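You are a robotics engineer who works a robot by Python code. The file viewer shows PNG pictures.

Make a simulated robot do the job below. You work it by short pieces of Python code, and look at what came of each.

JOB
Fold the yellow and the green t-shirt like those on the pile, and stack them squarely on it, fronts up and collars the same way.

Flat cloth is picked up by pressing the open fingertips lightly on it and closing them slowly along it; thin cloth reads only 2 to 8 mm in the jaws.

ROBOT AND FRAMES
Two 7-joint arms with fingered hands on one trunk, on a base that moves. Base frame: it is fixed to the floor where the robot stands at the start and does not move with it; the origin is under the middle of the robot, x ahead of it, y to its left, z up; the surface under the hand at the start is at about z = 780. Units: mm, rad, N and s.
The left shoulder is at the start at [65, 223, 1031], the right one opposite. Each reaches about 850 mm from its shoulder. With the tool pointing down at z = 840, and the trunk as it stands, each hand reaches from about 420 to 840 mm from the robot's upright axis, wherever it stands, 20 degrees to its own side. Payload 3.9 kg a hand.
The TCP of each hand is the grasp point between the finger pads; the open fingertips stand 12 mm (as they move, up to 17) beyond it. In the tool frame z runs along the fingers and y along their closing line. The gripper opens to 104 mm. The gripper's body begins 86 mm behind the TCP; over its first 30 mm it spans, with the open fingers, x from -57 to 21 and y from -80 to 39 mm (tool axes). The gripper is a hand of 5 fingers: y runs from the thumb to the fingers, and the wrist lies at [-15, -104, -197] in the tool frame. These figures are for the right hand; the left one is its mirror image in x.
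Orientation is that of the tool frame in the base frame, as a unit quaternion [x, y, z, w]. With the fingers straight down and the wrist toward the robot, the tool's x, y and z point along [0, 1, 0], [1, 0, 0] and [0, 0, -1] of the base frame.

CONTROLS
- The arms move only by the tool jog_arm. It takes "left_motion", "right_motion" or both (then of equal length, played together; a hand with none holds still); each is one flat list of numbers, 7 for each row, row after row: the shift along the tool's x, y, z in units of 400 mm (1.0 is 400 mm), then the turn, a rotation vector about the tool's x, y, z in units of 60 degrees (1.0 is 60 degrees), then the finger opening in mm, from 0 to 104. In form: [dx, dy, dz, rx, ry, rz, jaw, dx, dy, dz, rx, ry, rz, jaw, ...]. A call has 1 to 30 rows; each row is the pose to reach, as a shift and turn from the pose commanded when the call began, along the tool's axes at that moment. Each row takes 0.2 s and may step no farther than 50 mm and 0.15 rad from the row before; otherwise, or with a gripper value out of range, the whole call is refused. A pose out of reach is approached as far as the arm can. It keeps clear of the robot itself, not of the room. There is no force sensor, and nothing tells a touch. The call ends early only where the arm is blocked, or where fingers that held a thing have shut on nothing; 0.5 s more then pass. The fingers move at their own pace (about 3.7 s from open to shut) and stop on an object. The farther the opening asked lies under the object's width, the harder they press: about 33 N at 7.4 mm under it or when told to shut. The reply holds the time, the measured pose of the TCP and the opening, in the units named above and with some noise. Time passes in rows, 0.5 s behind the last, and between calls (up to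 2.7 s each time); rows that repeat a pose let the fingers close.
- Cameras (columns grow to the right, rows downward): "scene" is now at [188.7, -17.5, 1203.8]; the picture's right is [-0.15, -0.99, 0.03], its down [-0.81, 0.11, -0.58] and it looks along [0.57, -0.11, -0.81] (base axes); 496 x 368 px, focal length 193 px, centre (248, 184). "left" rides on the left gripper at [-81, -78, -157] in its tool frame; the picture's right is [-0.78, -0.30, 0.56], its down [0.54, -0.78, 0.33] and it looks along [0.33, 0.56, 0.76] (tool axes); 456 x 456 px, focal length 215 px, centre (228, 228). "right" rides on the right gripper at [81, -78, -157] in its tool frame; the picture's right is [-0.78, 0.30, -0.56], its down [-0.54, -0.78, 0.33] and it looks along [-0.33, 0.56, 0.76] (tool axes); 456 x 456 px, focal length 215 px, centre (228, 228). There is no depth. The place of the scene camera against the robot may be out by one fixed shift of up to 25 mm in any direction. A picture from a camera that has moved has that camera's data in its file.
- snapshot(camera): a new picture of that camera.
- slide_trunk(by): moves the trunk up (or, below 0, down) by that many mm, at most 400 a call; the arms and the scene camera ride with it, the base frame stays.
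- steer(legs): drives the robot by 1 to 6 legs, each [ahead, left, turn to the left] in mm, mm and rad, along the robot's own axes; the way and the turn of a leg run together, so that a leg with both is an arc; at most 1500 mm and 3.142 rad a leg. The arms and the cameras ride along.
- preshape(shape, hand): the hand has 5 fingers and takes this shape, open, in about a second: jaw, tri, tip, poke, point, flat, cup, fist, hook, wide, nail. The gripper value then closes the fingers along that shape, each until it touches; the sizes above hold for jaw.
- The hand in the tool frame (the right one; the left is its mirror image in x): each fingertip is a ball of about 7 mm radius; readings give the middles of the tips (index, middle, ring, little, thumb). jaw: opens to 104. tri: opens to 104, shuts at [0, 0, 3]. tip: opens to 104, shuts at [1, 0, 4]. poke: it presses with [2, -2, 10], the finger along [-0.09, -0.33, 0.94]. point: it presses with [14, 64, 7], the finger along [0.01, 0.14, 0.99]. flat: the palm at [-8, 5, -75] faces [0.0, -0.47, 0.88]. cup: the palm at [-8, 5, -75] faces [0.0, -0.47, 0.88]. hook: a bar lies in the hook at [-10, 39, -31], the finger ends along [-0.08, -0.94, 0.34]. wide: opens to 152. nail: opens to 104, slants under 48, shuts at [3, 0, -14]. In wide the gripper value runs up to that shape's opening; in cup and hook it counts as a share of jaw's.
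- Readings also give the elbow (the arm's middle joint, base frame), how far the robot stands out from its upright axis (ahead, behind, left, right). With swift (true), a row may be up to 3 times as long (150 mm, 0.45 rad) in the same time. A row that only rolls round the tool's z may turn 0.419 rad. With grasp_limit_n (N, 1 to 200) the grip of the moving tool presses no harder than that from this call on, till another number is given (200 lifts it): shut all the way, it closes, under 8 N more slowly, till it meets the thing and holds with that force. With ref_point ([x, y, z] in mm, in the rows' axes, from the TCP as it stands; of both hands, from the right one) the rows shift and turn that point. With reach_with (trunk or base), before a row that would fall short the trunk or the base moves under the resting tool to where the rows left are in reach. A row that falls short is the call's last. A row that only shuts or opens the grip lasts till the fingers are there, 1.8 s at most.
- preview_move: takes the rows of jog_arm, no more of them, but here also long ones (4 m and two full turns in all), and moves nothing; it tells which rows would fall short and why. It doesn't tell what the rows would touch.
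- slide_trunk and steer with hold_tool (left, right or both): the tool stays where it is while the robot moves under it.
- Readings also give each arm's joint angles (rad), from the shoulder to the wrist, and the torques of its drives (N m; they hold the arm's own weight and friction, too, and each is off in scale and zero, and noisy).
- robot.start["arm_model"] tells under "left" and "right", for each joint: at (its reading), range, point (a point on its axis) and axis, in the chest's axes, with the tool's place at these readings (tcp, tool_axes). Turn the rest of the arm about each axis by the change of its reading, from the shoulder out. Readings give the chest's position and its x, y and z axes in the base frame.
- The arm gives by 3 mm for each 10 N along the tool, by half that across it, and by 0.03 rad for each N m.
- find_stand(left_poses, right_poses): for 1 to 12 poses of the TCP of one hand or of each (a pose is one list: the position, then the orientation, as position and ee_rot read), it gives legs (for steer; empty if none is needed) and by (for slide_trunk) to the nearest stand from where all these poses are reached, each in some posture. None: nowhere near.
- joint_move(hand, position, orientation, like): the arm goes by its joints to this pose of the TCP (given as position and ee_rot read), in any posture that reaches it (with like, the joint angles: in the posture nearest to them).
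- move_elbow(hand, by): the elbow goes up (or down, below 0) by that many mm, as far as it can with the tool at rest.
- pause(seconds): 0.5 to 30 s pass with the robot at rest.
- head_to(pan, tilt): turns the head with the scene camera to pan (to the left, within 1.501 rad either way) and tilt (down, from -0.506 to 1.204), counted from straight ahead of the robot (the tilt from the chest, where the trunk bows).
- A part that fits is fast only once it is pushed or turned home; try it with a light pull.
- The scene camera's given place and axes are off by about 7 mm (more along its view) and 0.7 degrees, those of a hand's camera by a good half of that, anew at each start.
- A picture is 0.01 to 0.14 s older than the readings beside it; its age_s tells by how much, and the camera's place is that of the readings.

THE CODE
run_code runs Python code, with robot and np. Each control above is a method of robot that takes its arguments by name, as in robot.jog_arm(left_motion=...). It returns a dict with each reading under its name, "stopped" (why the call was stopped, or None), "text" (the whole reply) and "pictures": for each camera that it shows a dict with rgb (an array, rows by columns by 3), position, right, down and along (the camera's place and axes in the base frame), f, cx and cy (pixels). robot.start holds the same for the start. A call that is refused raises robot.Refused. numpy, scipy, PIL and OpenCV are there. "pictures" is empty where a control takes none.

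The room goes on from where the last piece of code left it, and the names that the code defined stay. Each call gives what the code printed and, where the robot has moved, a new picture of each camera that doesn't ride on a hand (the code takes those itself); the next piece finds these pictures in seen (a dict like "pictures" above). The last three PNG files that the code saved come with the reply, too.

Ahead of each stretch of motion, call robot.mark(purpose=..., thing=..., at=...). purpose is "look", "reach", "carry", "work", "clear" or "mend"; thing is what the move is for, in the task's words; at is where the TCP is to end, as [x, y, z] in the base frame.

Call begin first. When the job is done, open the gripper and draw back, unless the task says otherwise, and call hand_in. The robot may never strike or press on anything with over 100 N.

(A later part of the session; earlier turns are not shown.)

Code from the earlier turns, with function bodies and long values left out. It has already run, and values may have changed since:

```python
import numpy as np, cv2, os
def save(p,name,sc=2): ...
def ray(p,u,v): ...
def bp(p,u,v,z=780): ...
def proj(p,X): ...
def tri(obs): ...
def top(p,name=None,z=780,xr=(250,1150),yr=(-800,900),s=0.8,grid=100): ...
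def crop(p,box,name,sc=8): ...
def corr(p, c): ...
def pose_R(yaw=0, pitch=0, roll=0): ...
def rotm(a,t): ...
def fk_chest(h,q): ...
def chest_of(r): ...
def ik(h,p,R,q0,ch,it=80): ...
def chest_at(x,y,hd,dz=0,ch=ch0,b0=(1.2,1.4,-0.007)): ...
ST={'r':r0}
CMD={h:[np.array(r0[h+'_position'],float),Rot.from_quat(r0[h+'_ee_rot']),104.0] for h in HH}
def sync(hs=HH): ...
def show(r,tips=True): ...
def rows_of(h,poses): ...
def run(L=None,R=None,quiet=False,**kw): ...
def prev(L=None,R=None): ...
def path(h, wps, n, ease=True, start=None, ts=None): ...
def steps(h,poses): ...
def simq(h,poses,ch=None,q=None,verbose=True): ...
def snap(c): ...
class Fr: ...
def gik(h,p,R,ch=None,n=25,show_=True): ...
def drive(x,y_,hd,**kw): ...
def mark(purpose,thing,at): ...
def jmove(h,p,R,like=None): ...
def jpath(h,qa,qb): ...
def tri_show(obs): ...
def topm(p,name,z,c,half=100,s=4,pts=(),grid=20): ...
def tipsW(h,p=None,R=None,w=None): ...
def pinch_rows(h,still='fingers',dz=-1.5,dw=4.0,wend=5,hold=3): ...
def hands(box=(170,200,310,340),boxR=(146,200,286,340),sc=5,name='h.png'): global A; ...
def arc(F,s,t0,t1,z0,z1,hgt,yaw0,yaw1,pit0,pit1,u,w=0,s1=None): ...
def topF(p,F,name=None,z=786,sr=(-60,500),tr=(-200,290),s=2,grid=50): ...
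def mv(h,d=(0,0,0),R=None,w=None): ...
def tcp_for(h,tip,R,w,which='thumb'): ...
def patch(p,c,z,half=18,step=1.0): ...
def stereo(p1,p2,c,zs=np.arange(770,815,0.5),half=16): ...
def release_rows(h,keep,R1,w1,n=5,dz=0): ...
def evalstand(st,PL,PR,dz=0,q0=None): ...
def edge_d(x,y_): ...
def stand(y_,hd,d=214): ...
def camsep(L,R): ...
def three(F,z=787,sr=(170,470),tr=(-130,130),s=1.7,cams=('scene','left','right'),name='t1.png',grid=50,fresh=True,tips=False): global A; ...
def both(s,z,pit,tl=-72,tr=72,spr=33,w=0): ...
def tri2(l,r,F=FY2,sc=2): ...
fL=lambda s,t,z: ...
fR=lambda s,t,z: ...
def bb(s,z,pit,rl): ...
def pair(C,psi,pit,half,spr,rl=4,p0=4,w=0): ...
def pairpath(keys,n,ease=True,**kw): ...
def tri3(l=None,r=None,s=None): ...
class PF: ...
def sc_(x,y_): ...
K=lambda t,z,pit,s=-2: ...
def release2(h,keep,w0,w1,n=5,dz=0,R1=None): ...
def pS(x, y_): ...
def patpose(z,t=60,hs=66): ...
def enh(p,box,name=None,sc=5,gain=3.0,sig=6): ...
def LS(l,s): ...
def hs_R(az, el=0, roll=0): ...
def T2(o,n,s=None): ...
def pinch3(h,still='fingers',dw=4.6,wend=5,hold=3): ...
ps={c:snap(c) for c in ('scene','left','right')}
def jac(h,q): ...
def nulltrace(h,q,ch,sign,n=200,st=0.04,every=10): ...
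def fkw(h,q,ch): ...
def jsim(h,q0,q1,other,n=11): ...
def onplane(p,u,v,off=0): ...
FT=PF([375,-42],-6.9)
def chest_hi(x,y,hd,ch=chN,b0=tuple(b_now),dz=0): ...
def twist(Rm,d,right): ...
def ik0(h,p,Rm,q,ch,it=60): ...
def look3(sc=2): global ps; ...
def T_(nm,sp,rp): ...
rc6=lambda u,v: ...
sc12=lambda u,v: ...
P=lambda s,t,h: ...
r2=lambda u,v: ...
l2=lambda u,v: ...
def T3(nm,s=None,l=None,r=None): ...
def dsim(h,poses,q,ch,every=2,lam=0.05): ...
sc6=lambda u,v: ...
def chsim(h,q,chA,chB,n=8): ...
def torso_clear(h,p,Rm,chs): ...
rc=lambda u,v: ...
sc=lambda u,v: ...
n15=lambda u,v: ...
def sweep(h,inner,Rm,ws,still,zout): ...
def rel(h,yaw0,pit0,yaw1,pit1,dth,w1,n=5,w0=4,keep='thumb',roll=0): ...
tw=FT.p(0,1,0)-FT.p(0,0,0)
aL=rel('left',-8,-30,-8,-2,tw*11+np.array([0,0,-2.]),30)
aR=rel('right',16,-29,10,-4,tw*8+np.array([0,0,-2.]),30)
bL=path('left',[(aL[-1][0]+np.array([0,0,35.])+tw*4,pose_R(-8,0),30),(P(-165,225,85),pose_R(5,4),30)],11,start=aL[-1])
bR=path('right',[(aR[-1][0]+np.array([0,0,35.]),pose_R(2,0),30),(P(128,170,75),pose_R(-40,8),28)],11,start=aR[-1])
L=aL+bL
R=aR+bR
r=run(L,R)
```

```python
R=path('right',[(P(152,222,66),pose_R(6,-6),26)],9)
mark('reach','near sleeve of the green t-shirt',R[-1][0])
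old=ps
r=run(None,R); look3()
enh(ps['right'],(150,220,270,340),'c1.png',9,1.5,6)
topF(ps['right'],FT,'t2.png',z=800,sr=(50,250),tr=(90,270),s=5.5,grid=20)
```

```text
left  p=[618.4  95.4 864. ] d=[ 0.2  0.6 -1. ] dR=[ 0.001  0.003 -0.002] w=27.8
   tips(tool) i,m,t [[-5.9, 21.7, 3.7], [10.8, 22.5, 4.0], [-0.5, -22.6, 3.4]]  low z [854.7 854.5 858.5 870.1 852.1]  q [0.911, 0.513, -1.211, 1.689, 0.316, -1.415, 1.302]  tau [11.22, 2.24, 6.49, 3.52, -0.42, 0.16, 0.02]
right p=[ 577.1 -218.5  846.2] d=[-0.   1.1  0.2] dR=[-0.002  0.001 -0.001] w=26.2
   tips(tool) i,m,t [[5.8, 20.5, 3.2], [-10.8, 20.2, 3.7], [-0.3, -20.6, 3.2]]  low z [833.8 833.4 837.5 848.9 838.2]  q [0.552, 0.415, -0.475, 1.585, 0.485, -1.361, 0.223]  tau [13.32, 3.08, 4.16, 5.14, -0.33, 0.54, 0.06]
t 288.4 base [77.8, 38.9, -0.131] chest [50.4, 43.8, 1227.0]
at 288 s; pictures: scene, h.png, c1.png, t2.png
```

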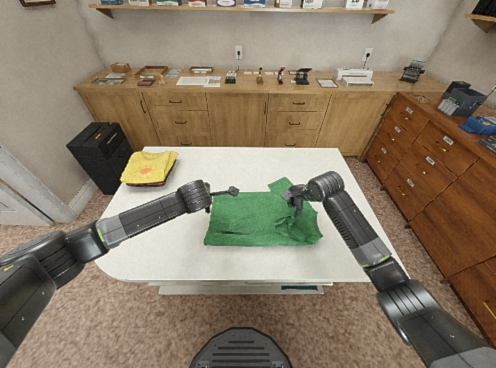

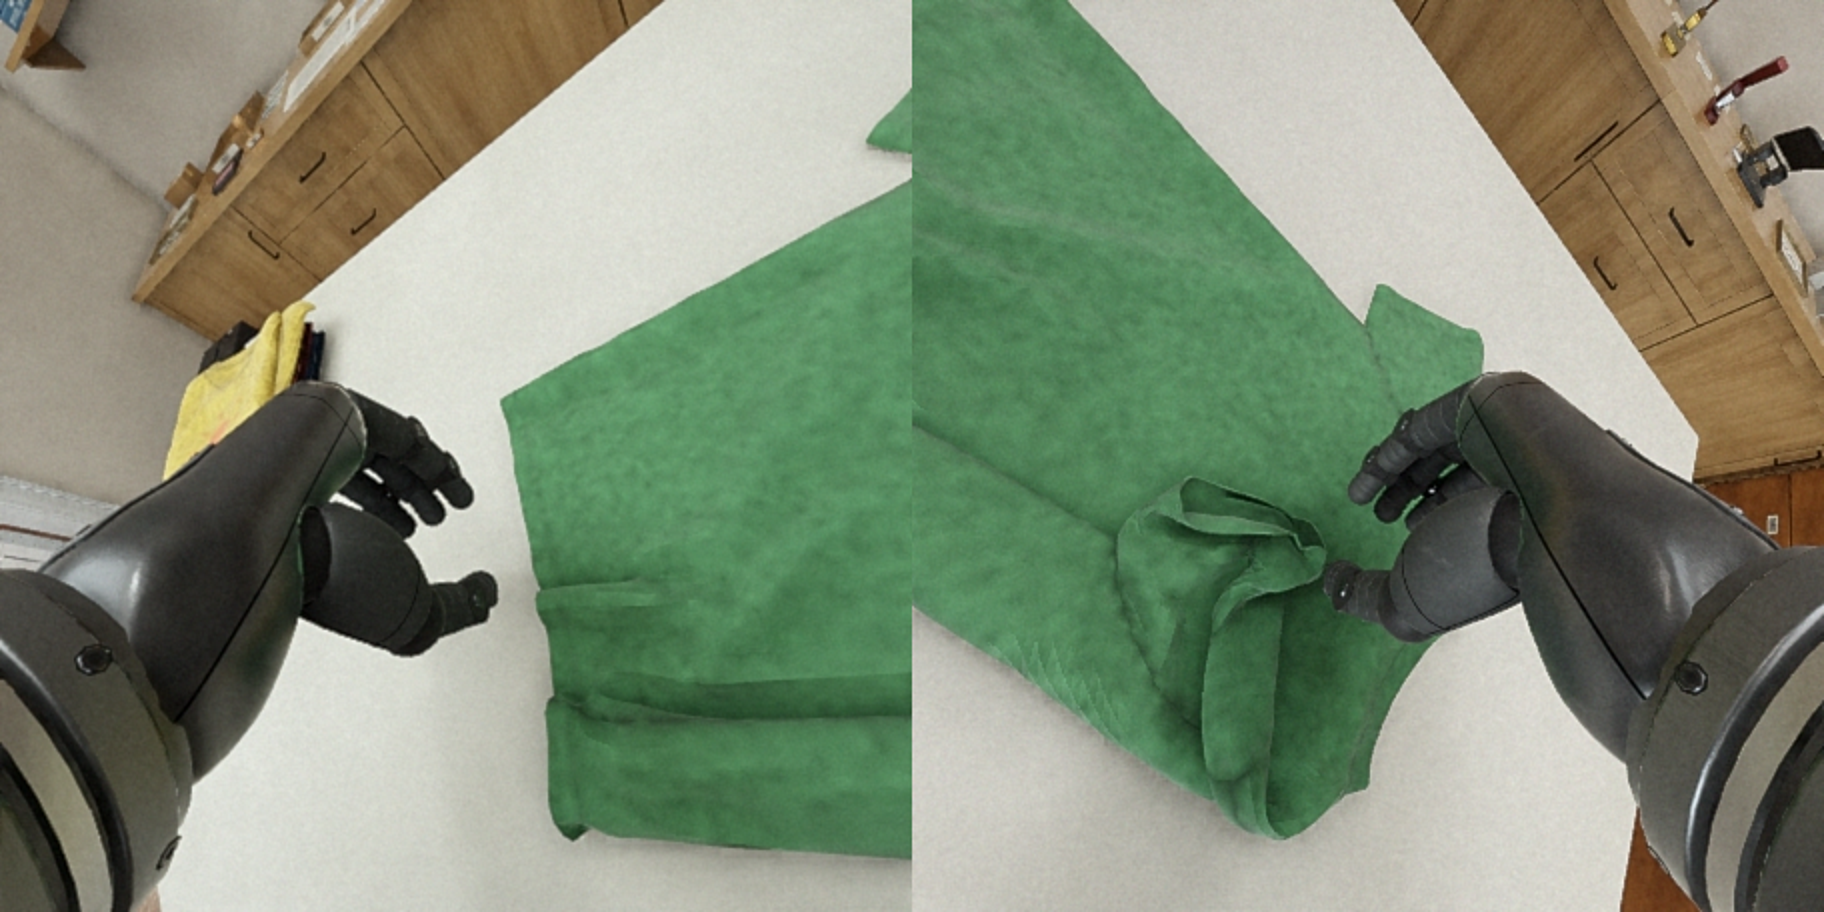

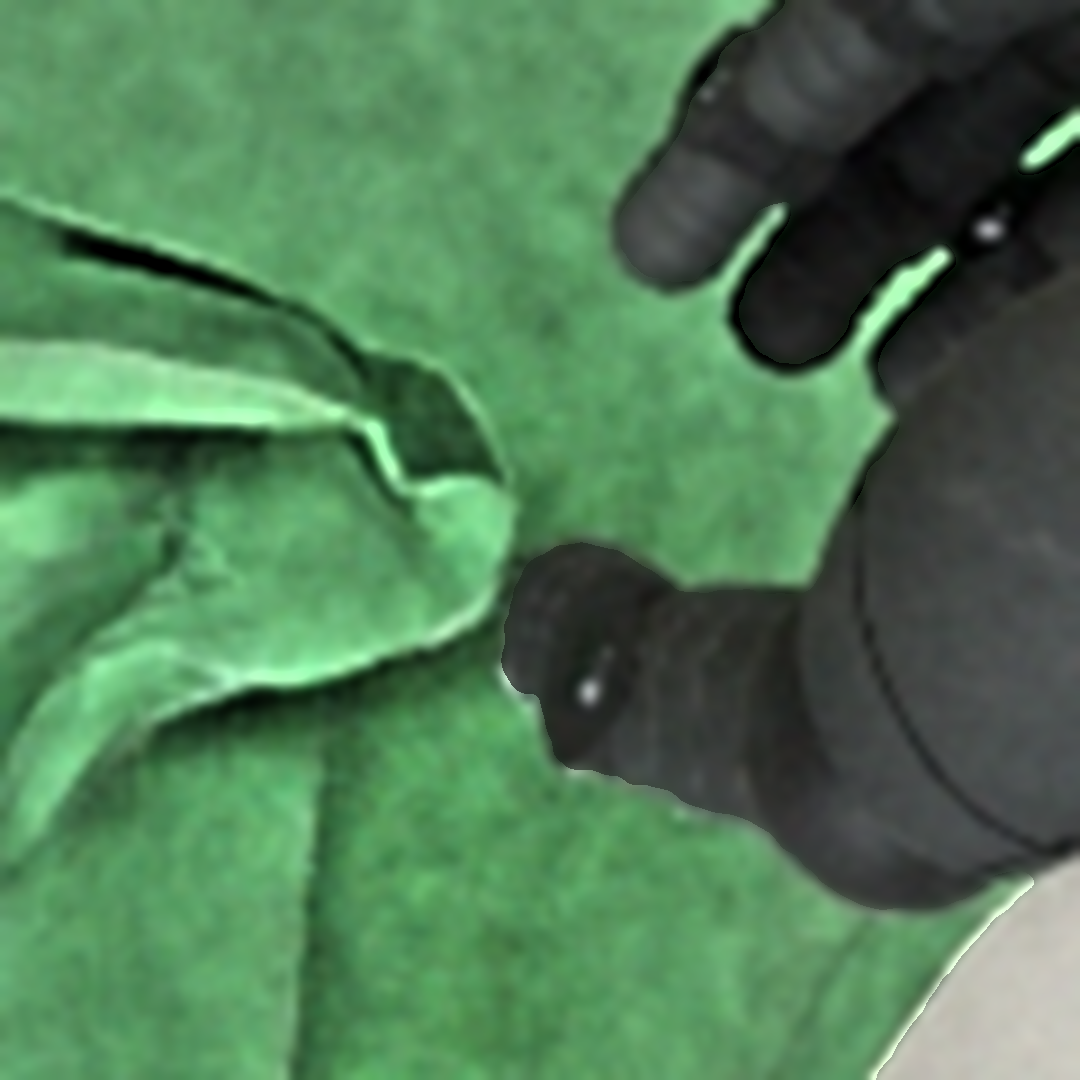

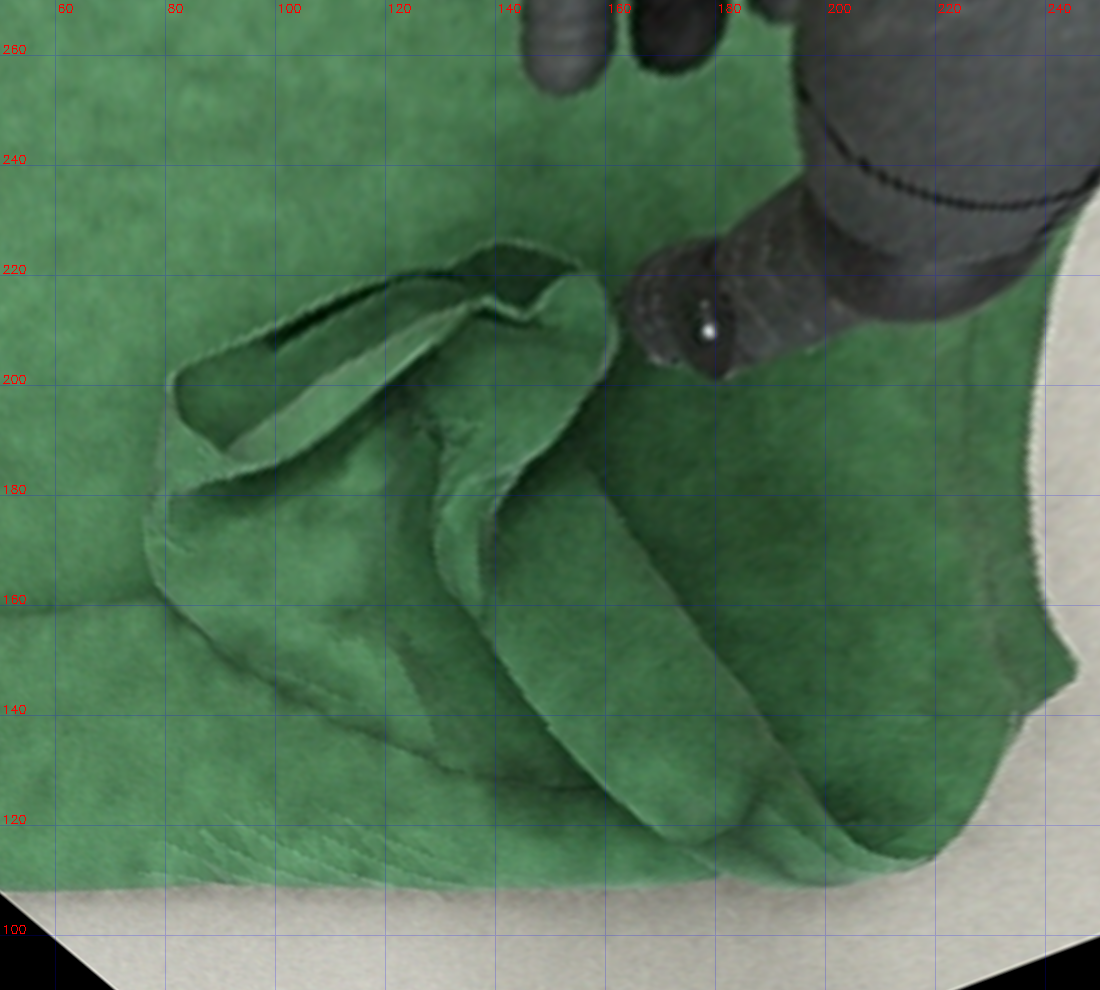

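```python
Rg=pose_R(6,-20)
a=path('right',[(P(150,216,24.5),Rg,32)],5)
b=[(P(150,216-5*min(1,(i+1)/4),24.5),Rg,w) for i,w in enumerate((27,22,17,12,7,0,0,0))]
R=a+b
for p_,Rm,w in R[4::2]: print(FT.st(p_).round(),round(p_[2]-780,1),round(w),[(FT.st(x).round().tolist(),round(float(x[2])-787,1)) for x in tipsW('right',p_,Rm,max(w,2))])
r=run(None,R,grasp_limit_n=12); look3()
enh(ps['right'],(150,220,270,340),'c1.png',9,1.5,6)
```

```text
[150. 216.] 24.5 32 [([140.0, 234.0], 5.9), ([156.0, 238.0], 5.9), ([155.0, 193.0], 22.9)]
[150. 214.] 24.5 22 [([141.0, 227.0], 7.6), ([157.0, 231.0], 7.6), ([154.0, 195.0], 21.2)]
[150. 211.] 24.5 12 [([142.0, 220.0], 9.3), ([158.0, 224.0], 9.3), ([153.0, 197.0], 19.5)]
[150. 211.] 24.5 0 [([143.0, 216.0], 11.0), ([159.0, 220.0], 11.0), ([152.0, 202.0], 17.8)]
[150. 211.] 24.5 0 [([143.0, 216.0], 11.0), ([159.0, 220.0], 11.0), ([152.0, 202.0], 17.8)]
left  p=[618.4  95.6 864. ] d=[ 0.2  0.8 -1. ] dR=[ 0.001  0.003 -0.002] w=27.8
   tips(tool) i,m,t [[-5.9, 21.7, 3.7], [10.8, 22.5, 4.0], [-0.5, -22.6, 3.4]]  low z [854.7 854.5 858.5 870.1 852.1]  q [0.911, 0.513, -1.211, 1.689, 0.316, -1.415, 1.304]  tau [11.13, 1.87, 6.5, 2.28, -0.41, 0.2, 0.04]
right p=[ 566.4 -214.9  804.8] d=[-0.1  1.4  0.3] dR=[ 0.001 -0.002 -0.   ] w=7.5
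   tips(tool) i,m,t [[5.8, 10.8, 2.7], [-11.1, 9.1, 2.6], [1.6, -0.5, -0.4]]  low z [791.6 792.2 795.1 806.3 798.3]  q [0.644, 0.34, -0.532, 1.342, 0.52, -1.47, 0.176]  tau [14.96, 2.24, 4.22, 5.27, -0.17, 0.31, 0.01]
t 291.6 base [77.8, 38.9, -0.131] chest [50.5, 44.0, 1227.0]
at 292 s; pictures: scene, s.png, h.png, c1.png
```

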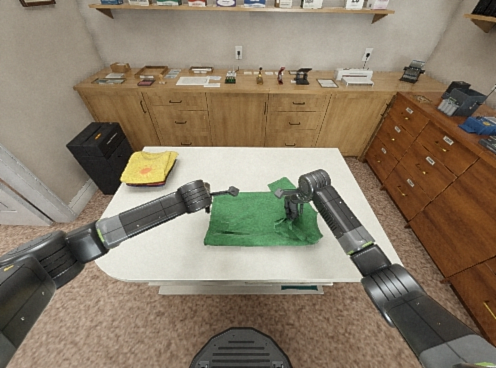

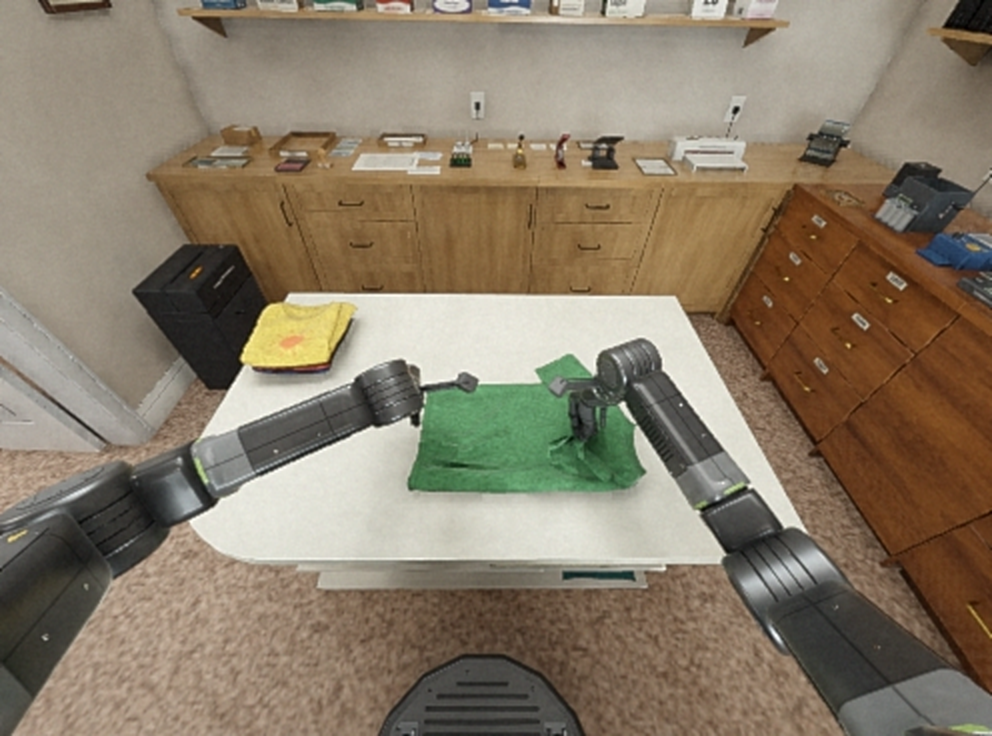

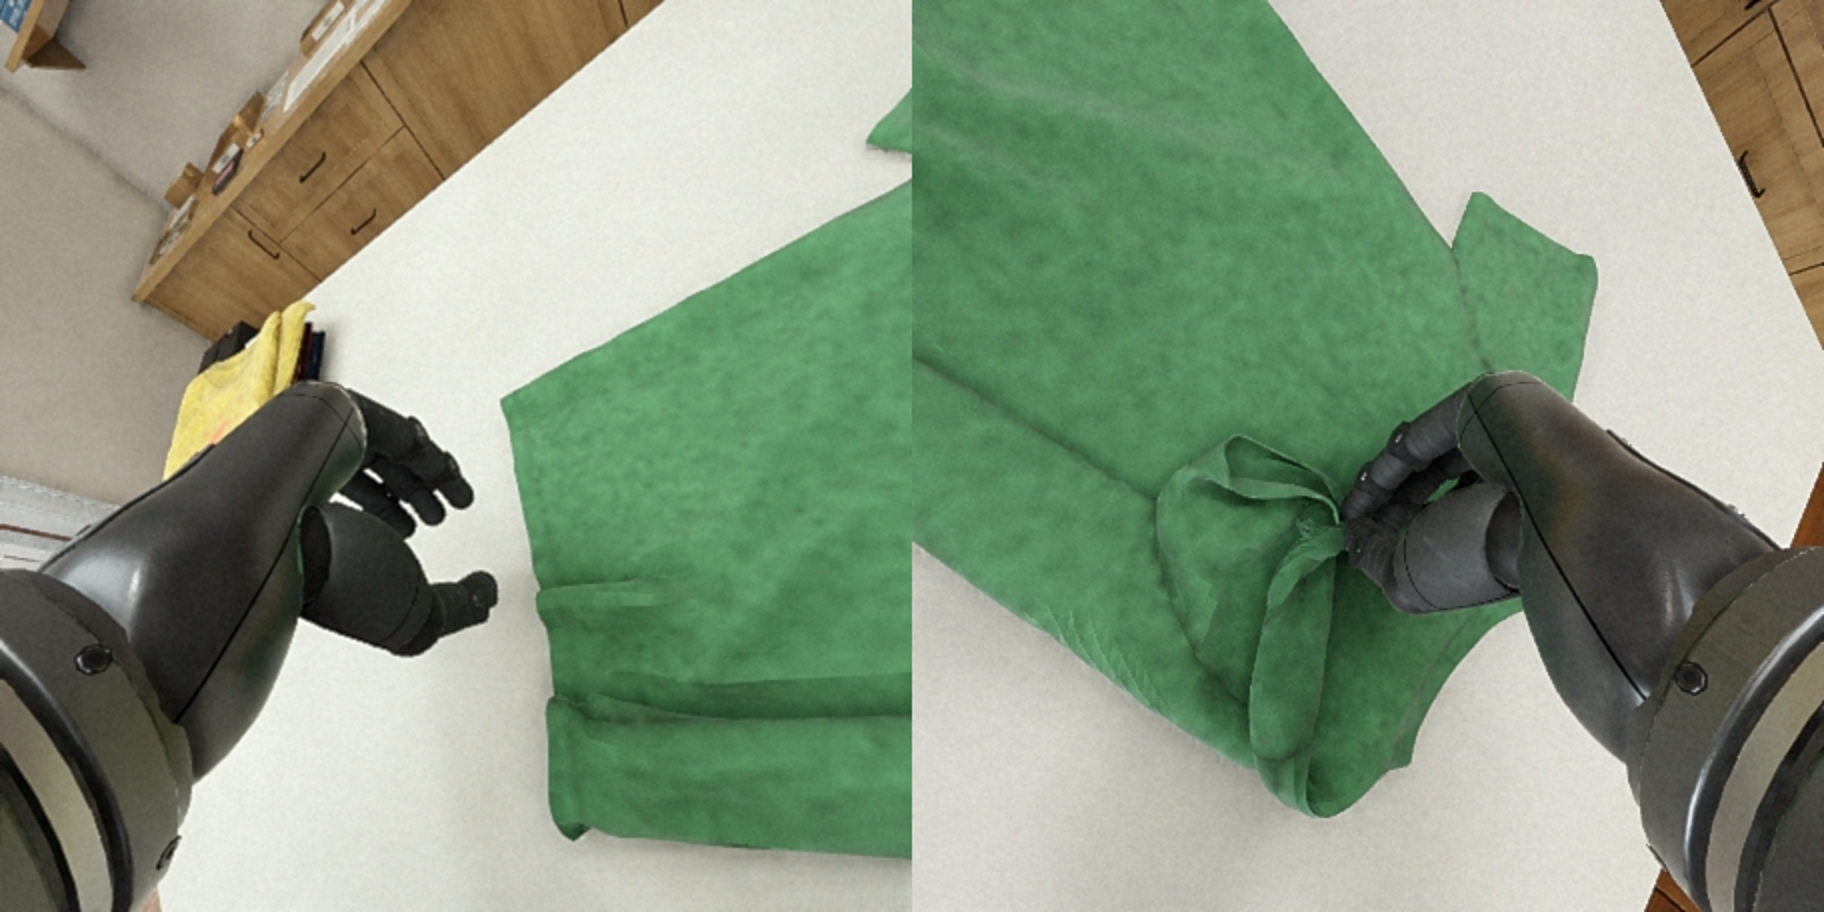

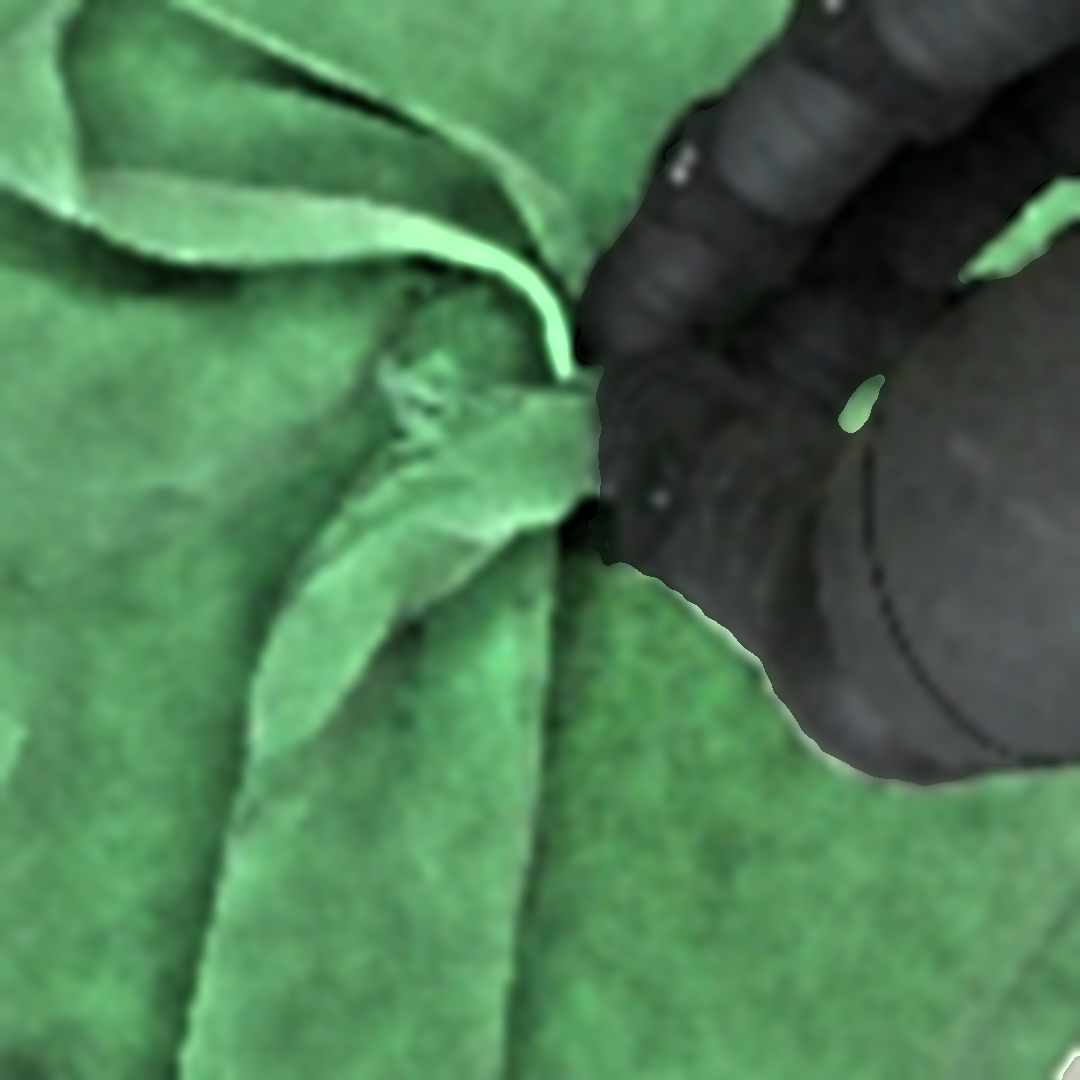

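```python
R=path('right',[(P(162,228,42),pose_R(8,-22),0),(P(161,247,32),pose_R(12,-25),0)],7)
mark('work','near sleeve of the green t-shirt',R[-1][0])
r=run(None,R); look3()
topF(ps['right'],FT,'t2.png',z=795,sr=(50,270),tr=(90,280),s=5,grid=20)
```

```text
left  p=[618.3  95.5 864. ] d=[ 0.1  0.7 -1. ] dR=[ 0.001  0.003 -0.002] w=27.8
   tips(tool) i,m,t [[-5.9, 21.7, 3.7], [10.8, 22.5, 4.0], [-0.5, -22.6, 3.4]]  low z [854.7 854.5 858.5 870.1 852.1]  q [0.909, 0.513, -1.211, 1.693, 0.314, -1.417, 1.304]  tau [10.77, 1.88, 6.1, 2.81, -0.4, 0.13, -0.01]
right p=[ 601.2 -230.5  812.7] d=[0.3 1.  0.7] dR=[ 0.    -0.002 -0.006] w=6.7
   tips(tool) i,m,t [[5.8, 10.8, 2.7], [-11.1, 9.1, 2.6], [1.6, -0.5, -0.4]]  low z [798.7 799.5 802.9 813.9 806.3]  q [0.826, 0.274, -0.56, 1.033, 0.583, -1.466, -0.023]  tau [16.93, 0.97, 3.55, 5.0, -0.16, 0.29, -0.02]
t 293.4 base [77.8, 38.9, -0.131] chest [50.9, 44.0, 1227.0]
at 294 s; pictures: scene, s.png, h.png, t2.png
```

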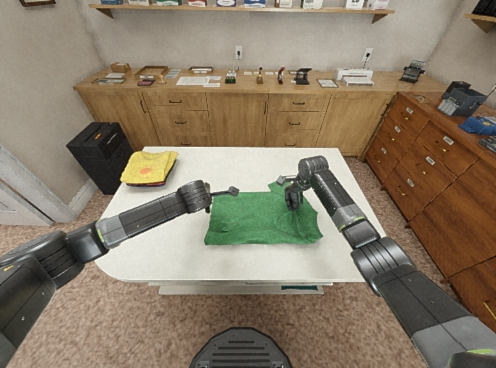

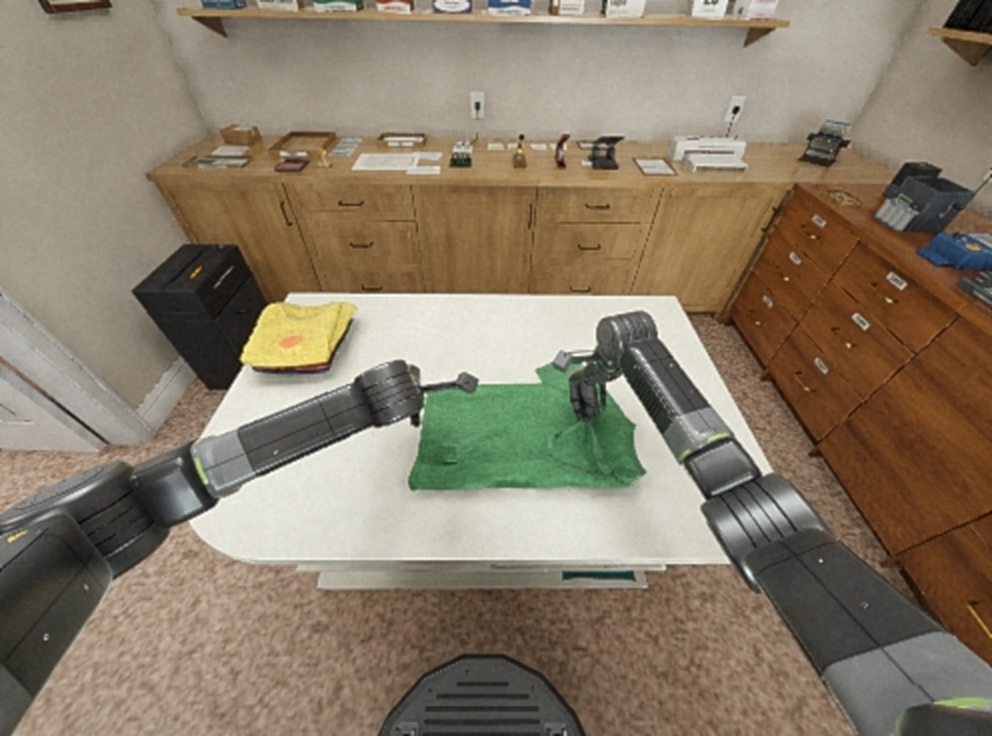

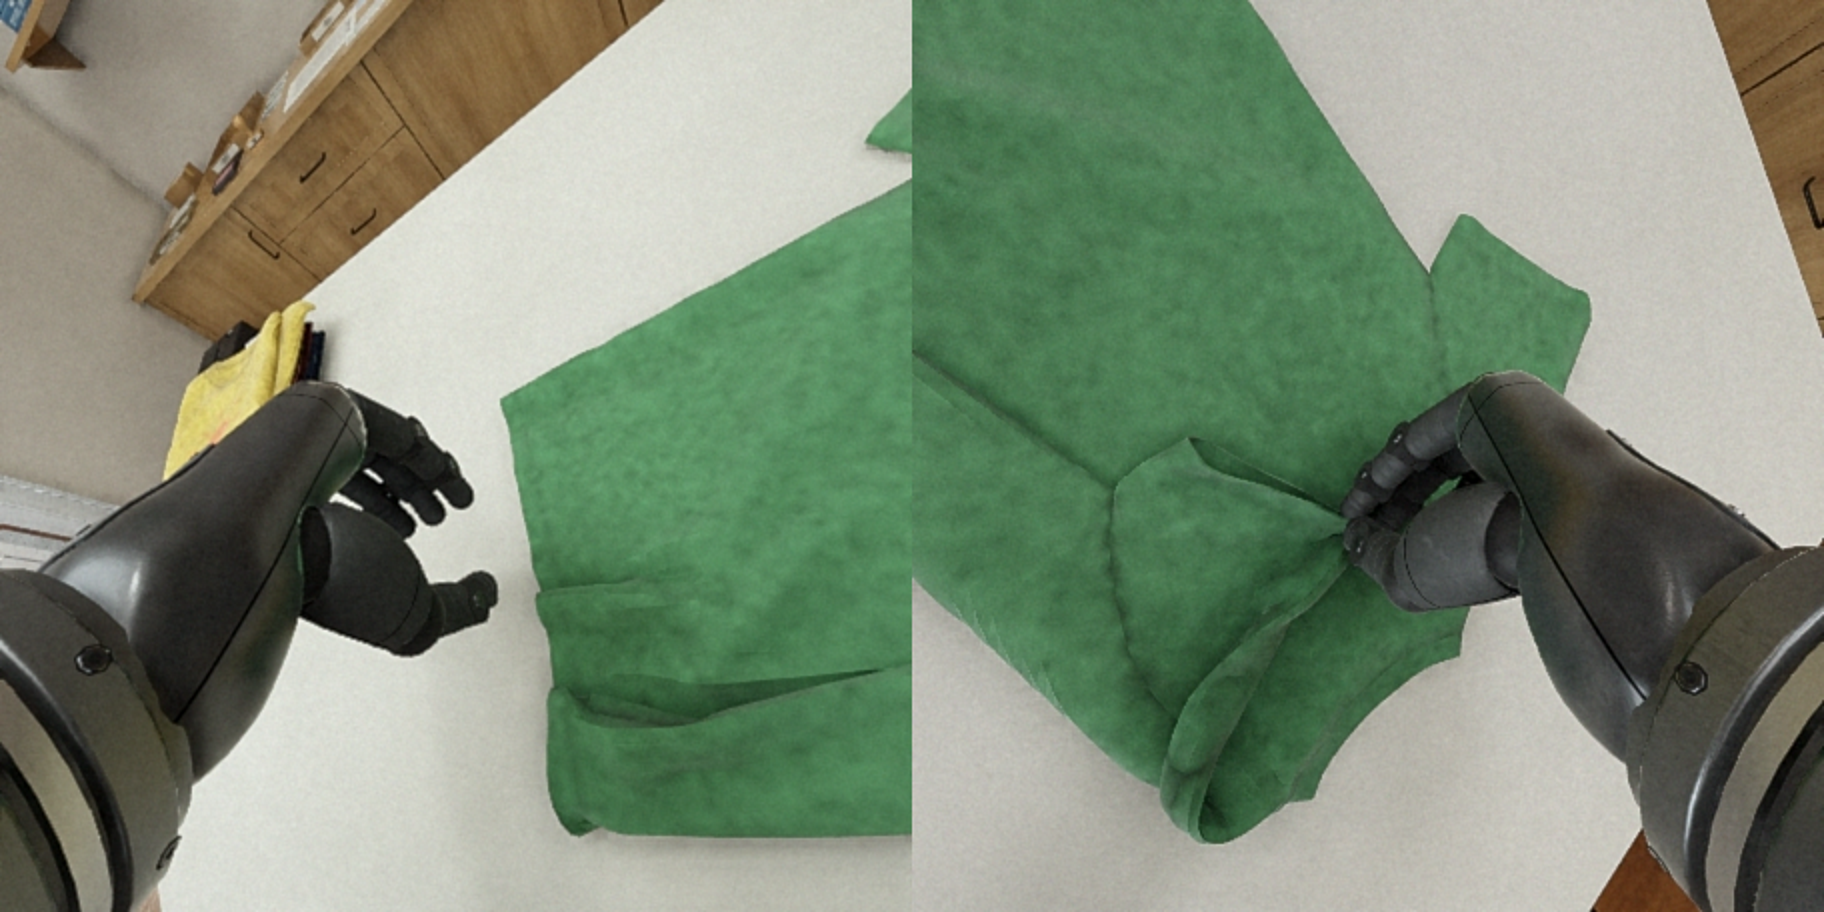

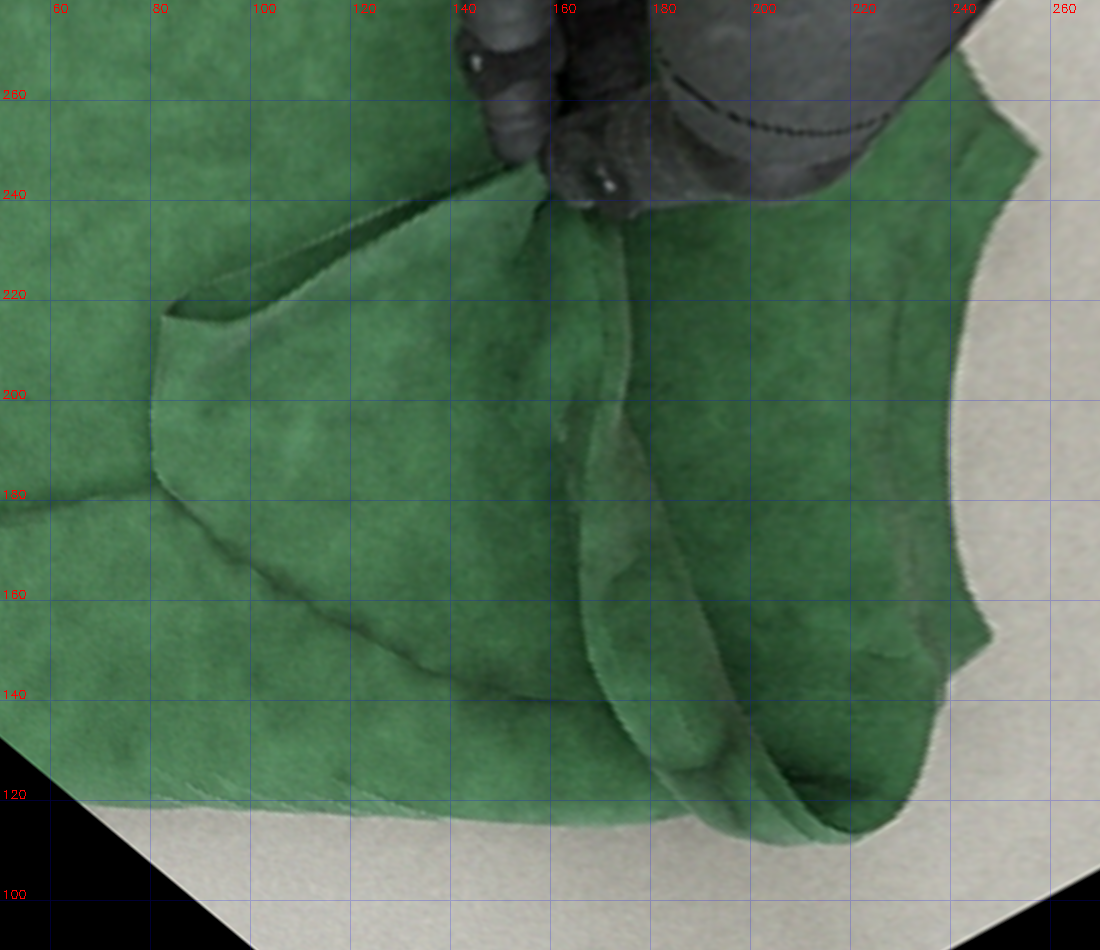

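```python
aR=rel('right',12,-25,6,-2,np.array([0,0,-9.]),30,n=6,w0=7)
for p_,Rm,w in aR: print(FT.st(p_).round(),round(p_[2]-780,1),round(w),[(FT.st(x).round().tolist(),round(float(x[2])-787,1)) for x in tipsW('right',p_,Rm,w)][::2])
Rs=pose_R(-7,16)
st0=tuple(tcp_for('right',P(150,150,52),Rs,30,'thumb'))
bR=path('right',[(aR[-1][0]+np.array([0,0,28.]),pose_R(3,3),30),st0],9,start=aR[-1])
R=aR+bR
r=ST['r']; dsim('right',R,r['right_joint angles'],chest_of(r),5); print(steps('right',R))
mark('work','near sleeve of the green t-shirt',R[-1][0])
old=ps
r=run(None,R); look3()
topF(ps['right'],FT,'t2.png',z=795,sr=(50,270),tr=(90,280),s=5,grid=20)
topF(ps['scene'],FT,'t1.png',z=787,sr=(-220,330),tr=(40,480),s=2.2)
```

```text
[160. 250.] 29.5 14 [([151.0, 260.0], 13.7), ([165.0, 236.0], 25.2)]
[160. 252.] 28.6 17 [([150.0, 263.0], 13.1), ([165.0, 236.0], 23.7)]
[160. 254.] 27.8 20 [([150.0, 267.0], 12.9), ([165.0, 236.0], 22.2)]
[160. 255.] 27.3 24 [([149.0, 271.0], 13.2), ([165.0, 236.0], 20.6)]
[160. 257.] 27.0 27 [([149.0, 275.0], 13.9), ([165.0, 236.0], 19.1)]
[160. 258.] 26.8 30 [([149.0, 278.0], 15.1), ([165.0, 236.0], 17.6)]
right 4 [ 0.61  0.36 -0.49  1.33  0.5  -1.19  0.11] 0.0 [ 233. -312.  981.]
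right 9 [ 0.46  0.4  -0.43  1.57  0.34 -1.1   0.29] 0.0 [ 194. -319.  961.]
right 14 [ 0.12  0.39 -0.37  1.96 -0.02 -1.07  0.54] 0.0 [  96. -306.  926.]
(np.float64(19.534538877866957), 0.0691425161216733)
left  p=[618.1  95.3 864.1] d=[-0.1  0.5 -0.9] dR=[-0.     0.005 -0.002] w=27.8
   tips(tool) i,m,t [[-5.9, 21.7, 3.7], [10.8, 22.5, 4.0], [-0.5, -22.6, 3.4]]  low z [854.8 854.6 858.5 870.1 852.2]  q [0.909, 0.511, -1.213, 1.688, 0.316, -1.414, 1.302]  tau [11.41, 2.24, 5.94, 2.89, -0.47, 0.28, 0.04]
right p=[ 527.5 -210.3  841.6] d=[0.3 1.2 0.9] dR=[-0.     0.001  0.002] w=28.1
   tips(tool) i,m,t [[6.1, 22.1, 4.8], [-10.9, 22.0, 4.1], [-0.1, -23.1, 2.9]]  low z [836.1 836.7 840.4 852.4 825.5]  q [0.12, 0.401, -0.382, 1.962, -0.021, -1.07, 0.553]  tau [8.22, 3.19, 3.32, 5.62, -0.49, 0.85, -0.03]
t 297.3 base [77.8, 38.9, -0.131] chest [49.6, 44.0, 1227.4]
at 297 s; pictures: scene, h.png, t2.png, t1.png
```

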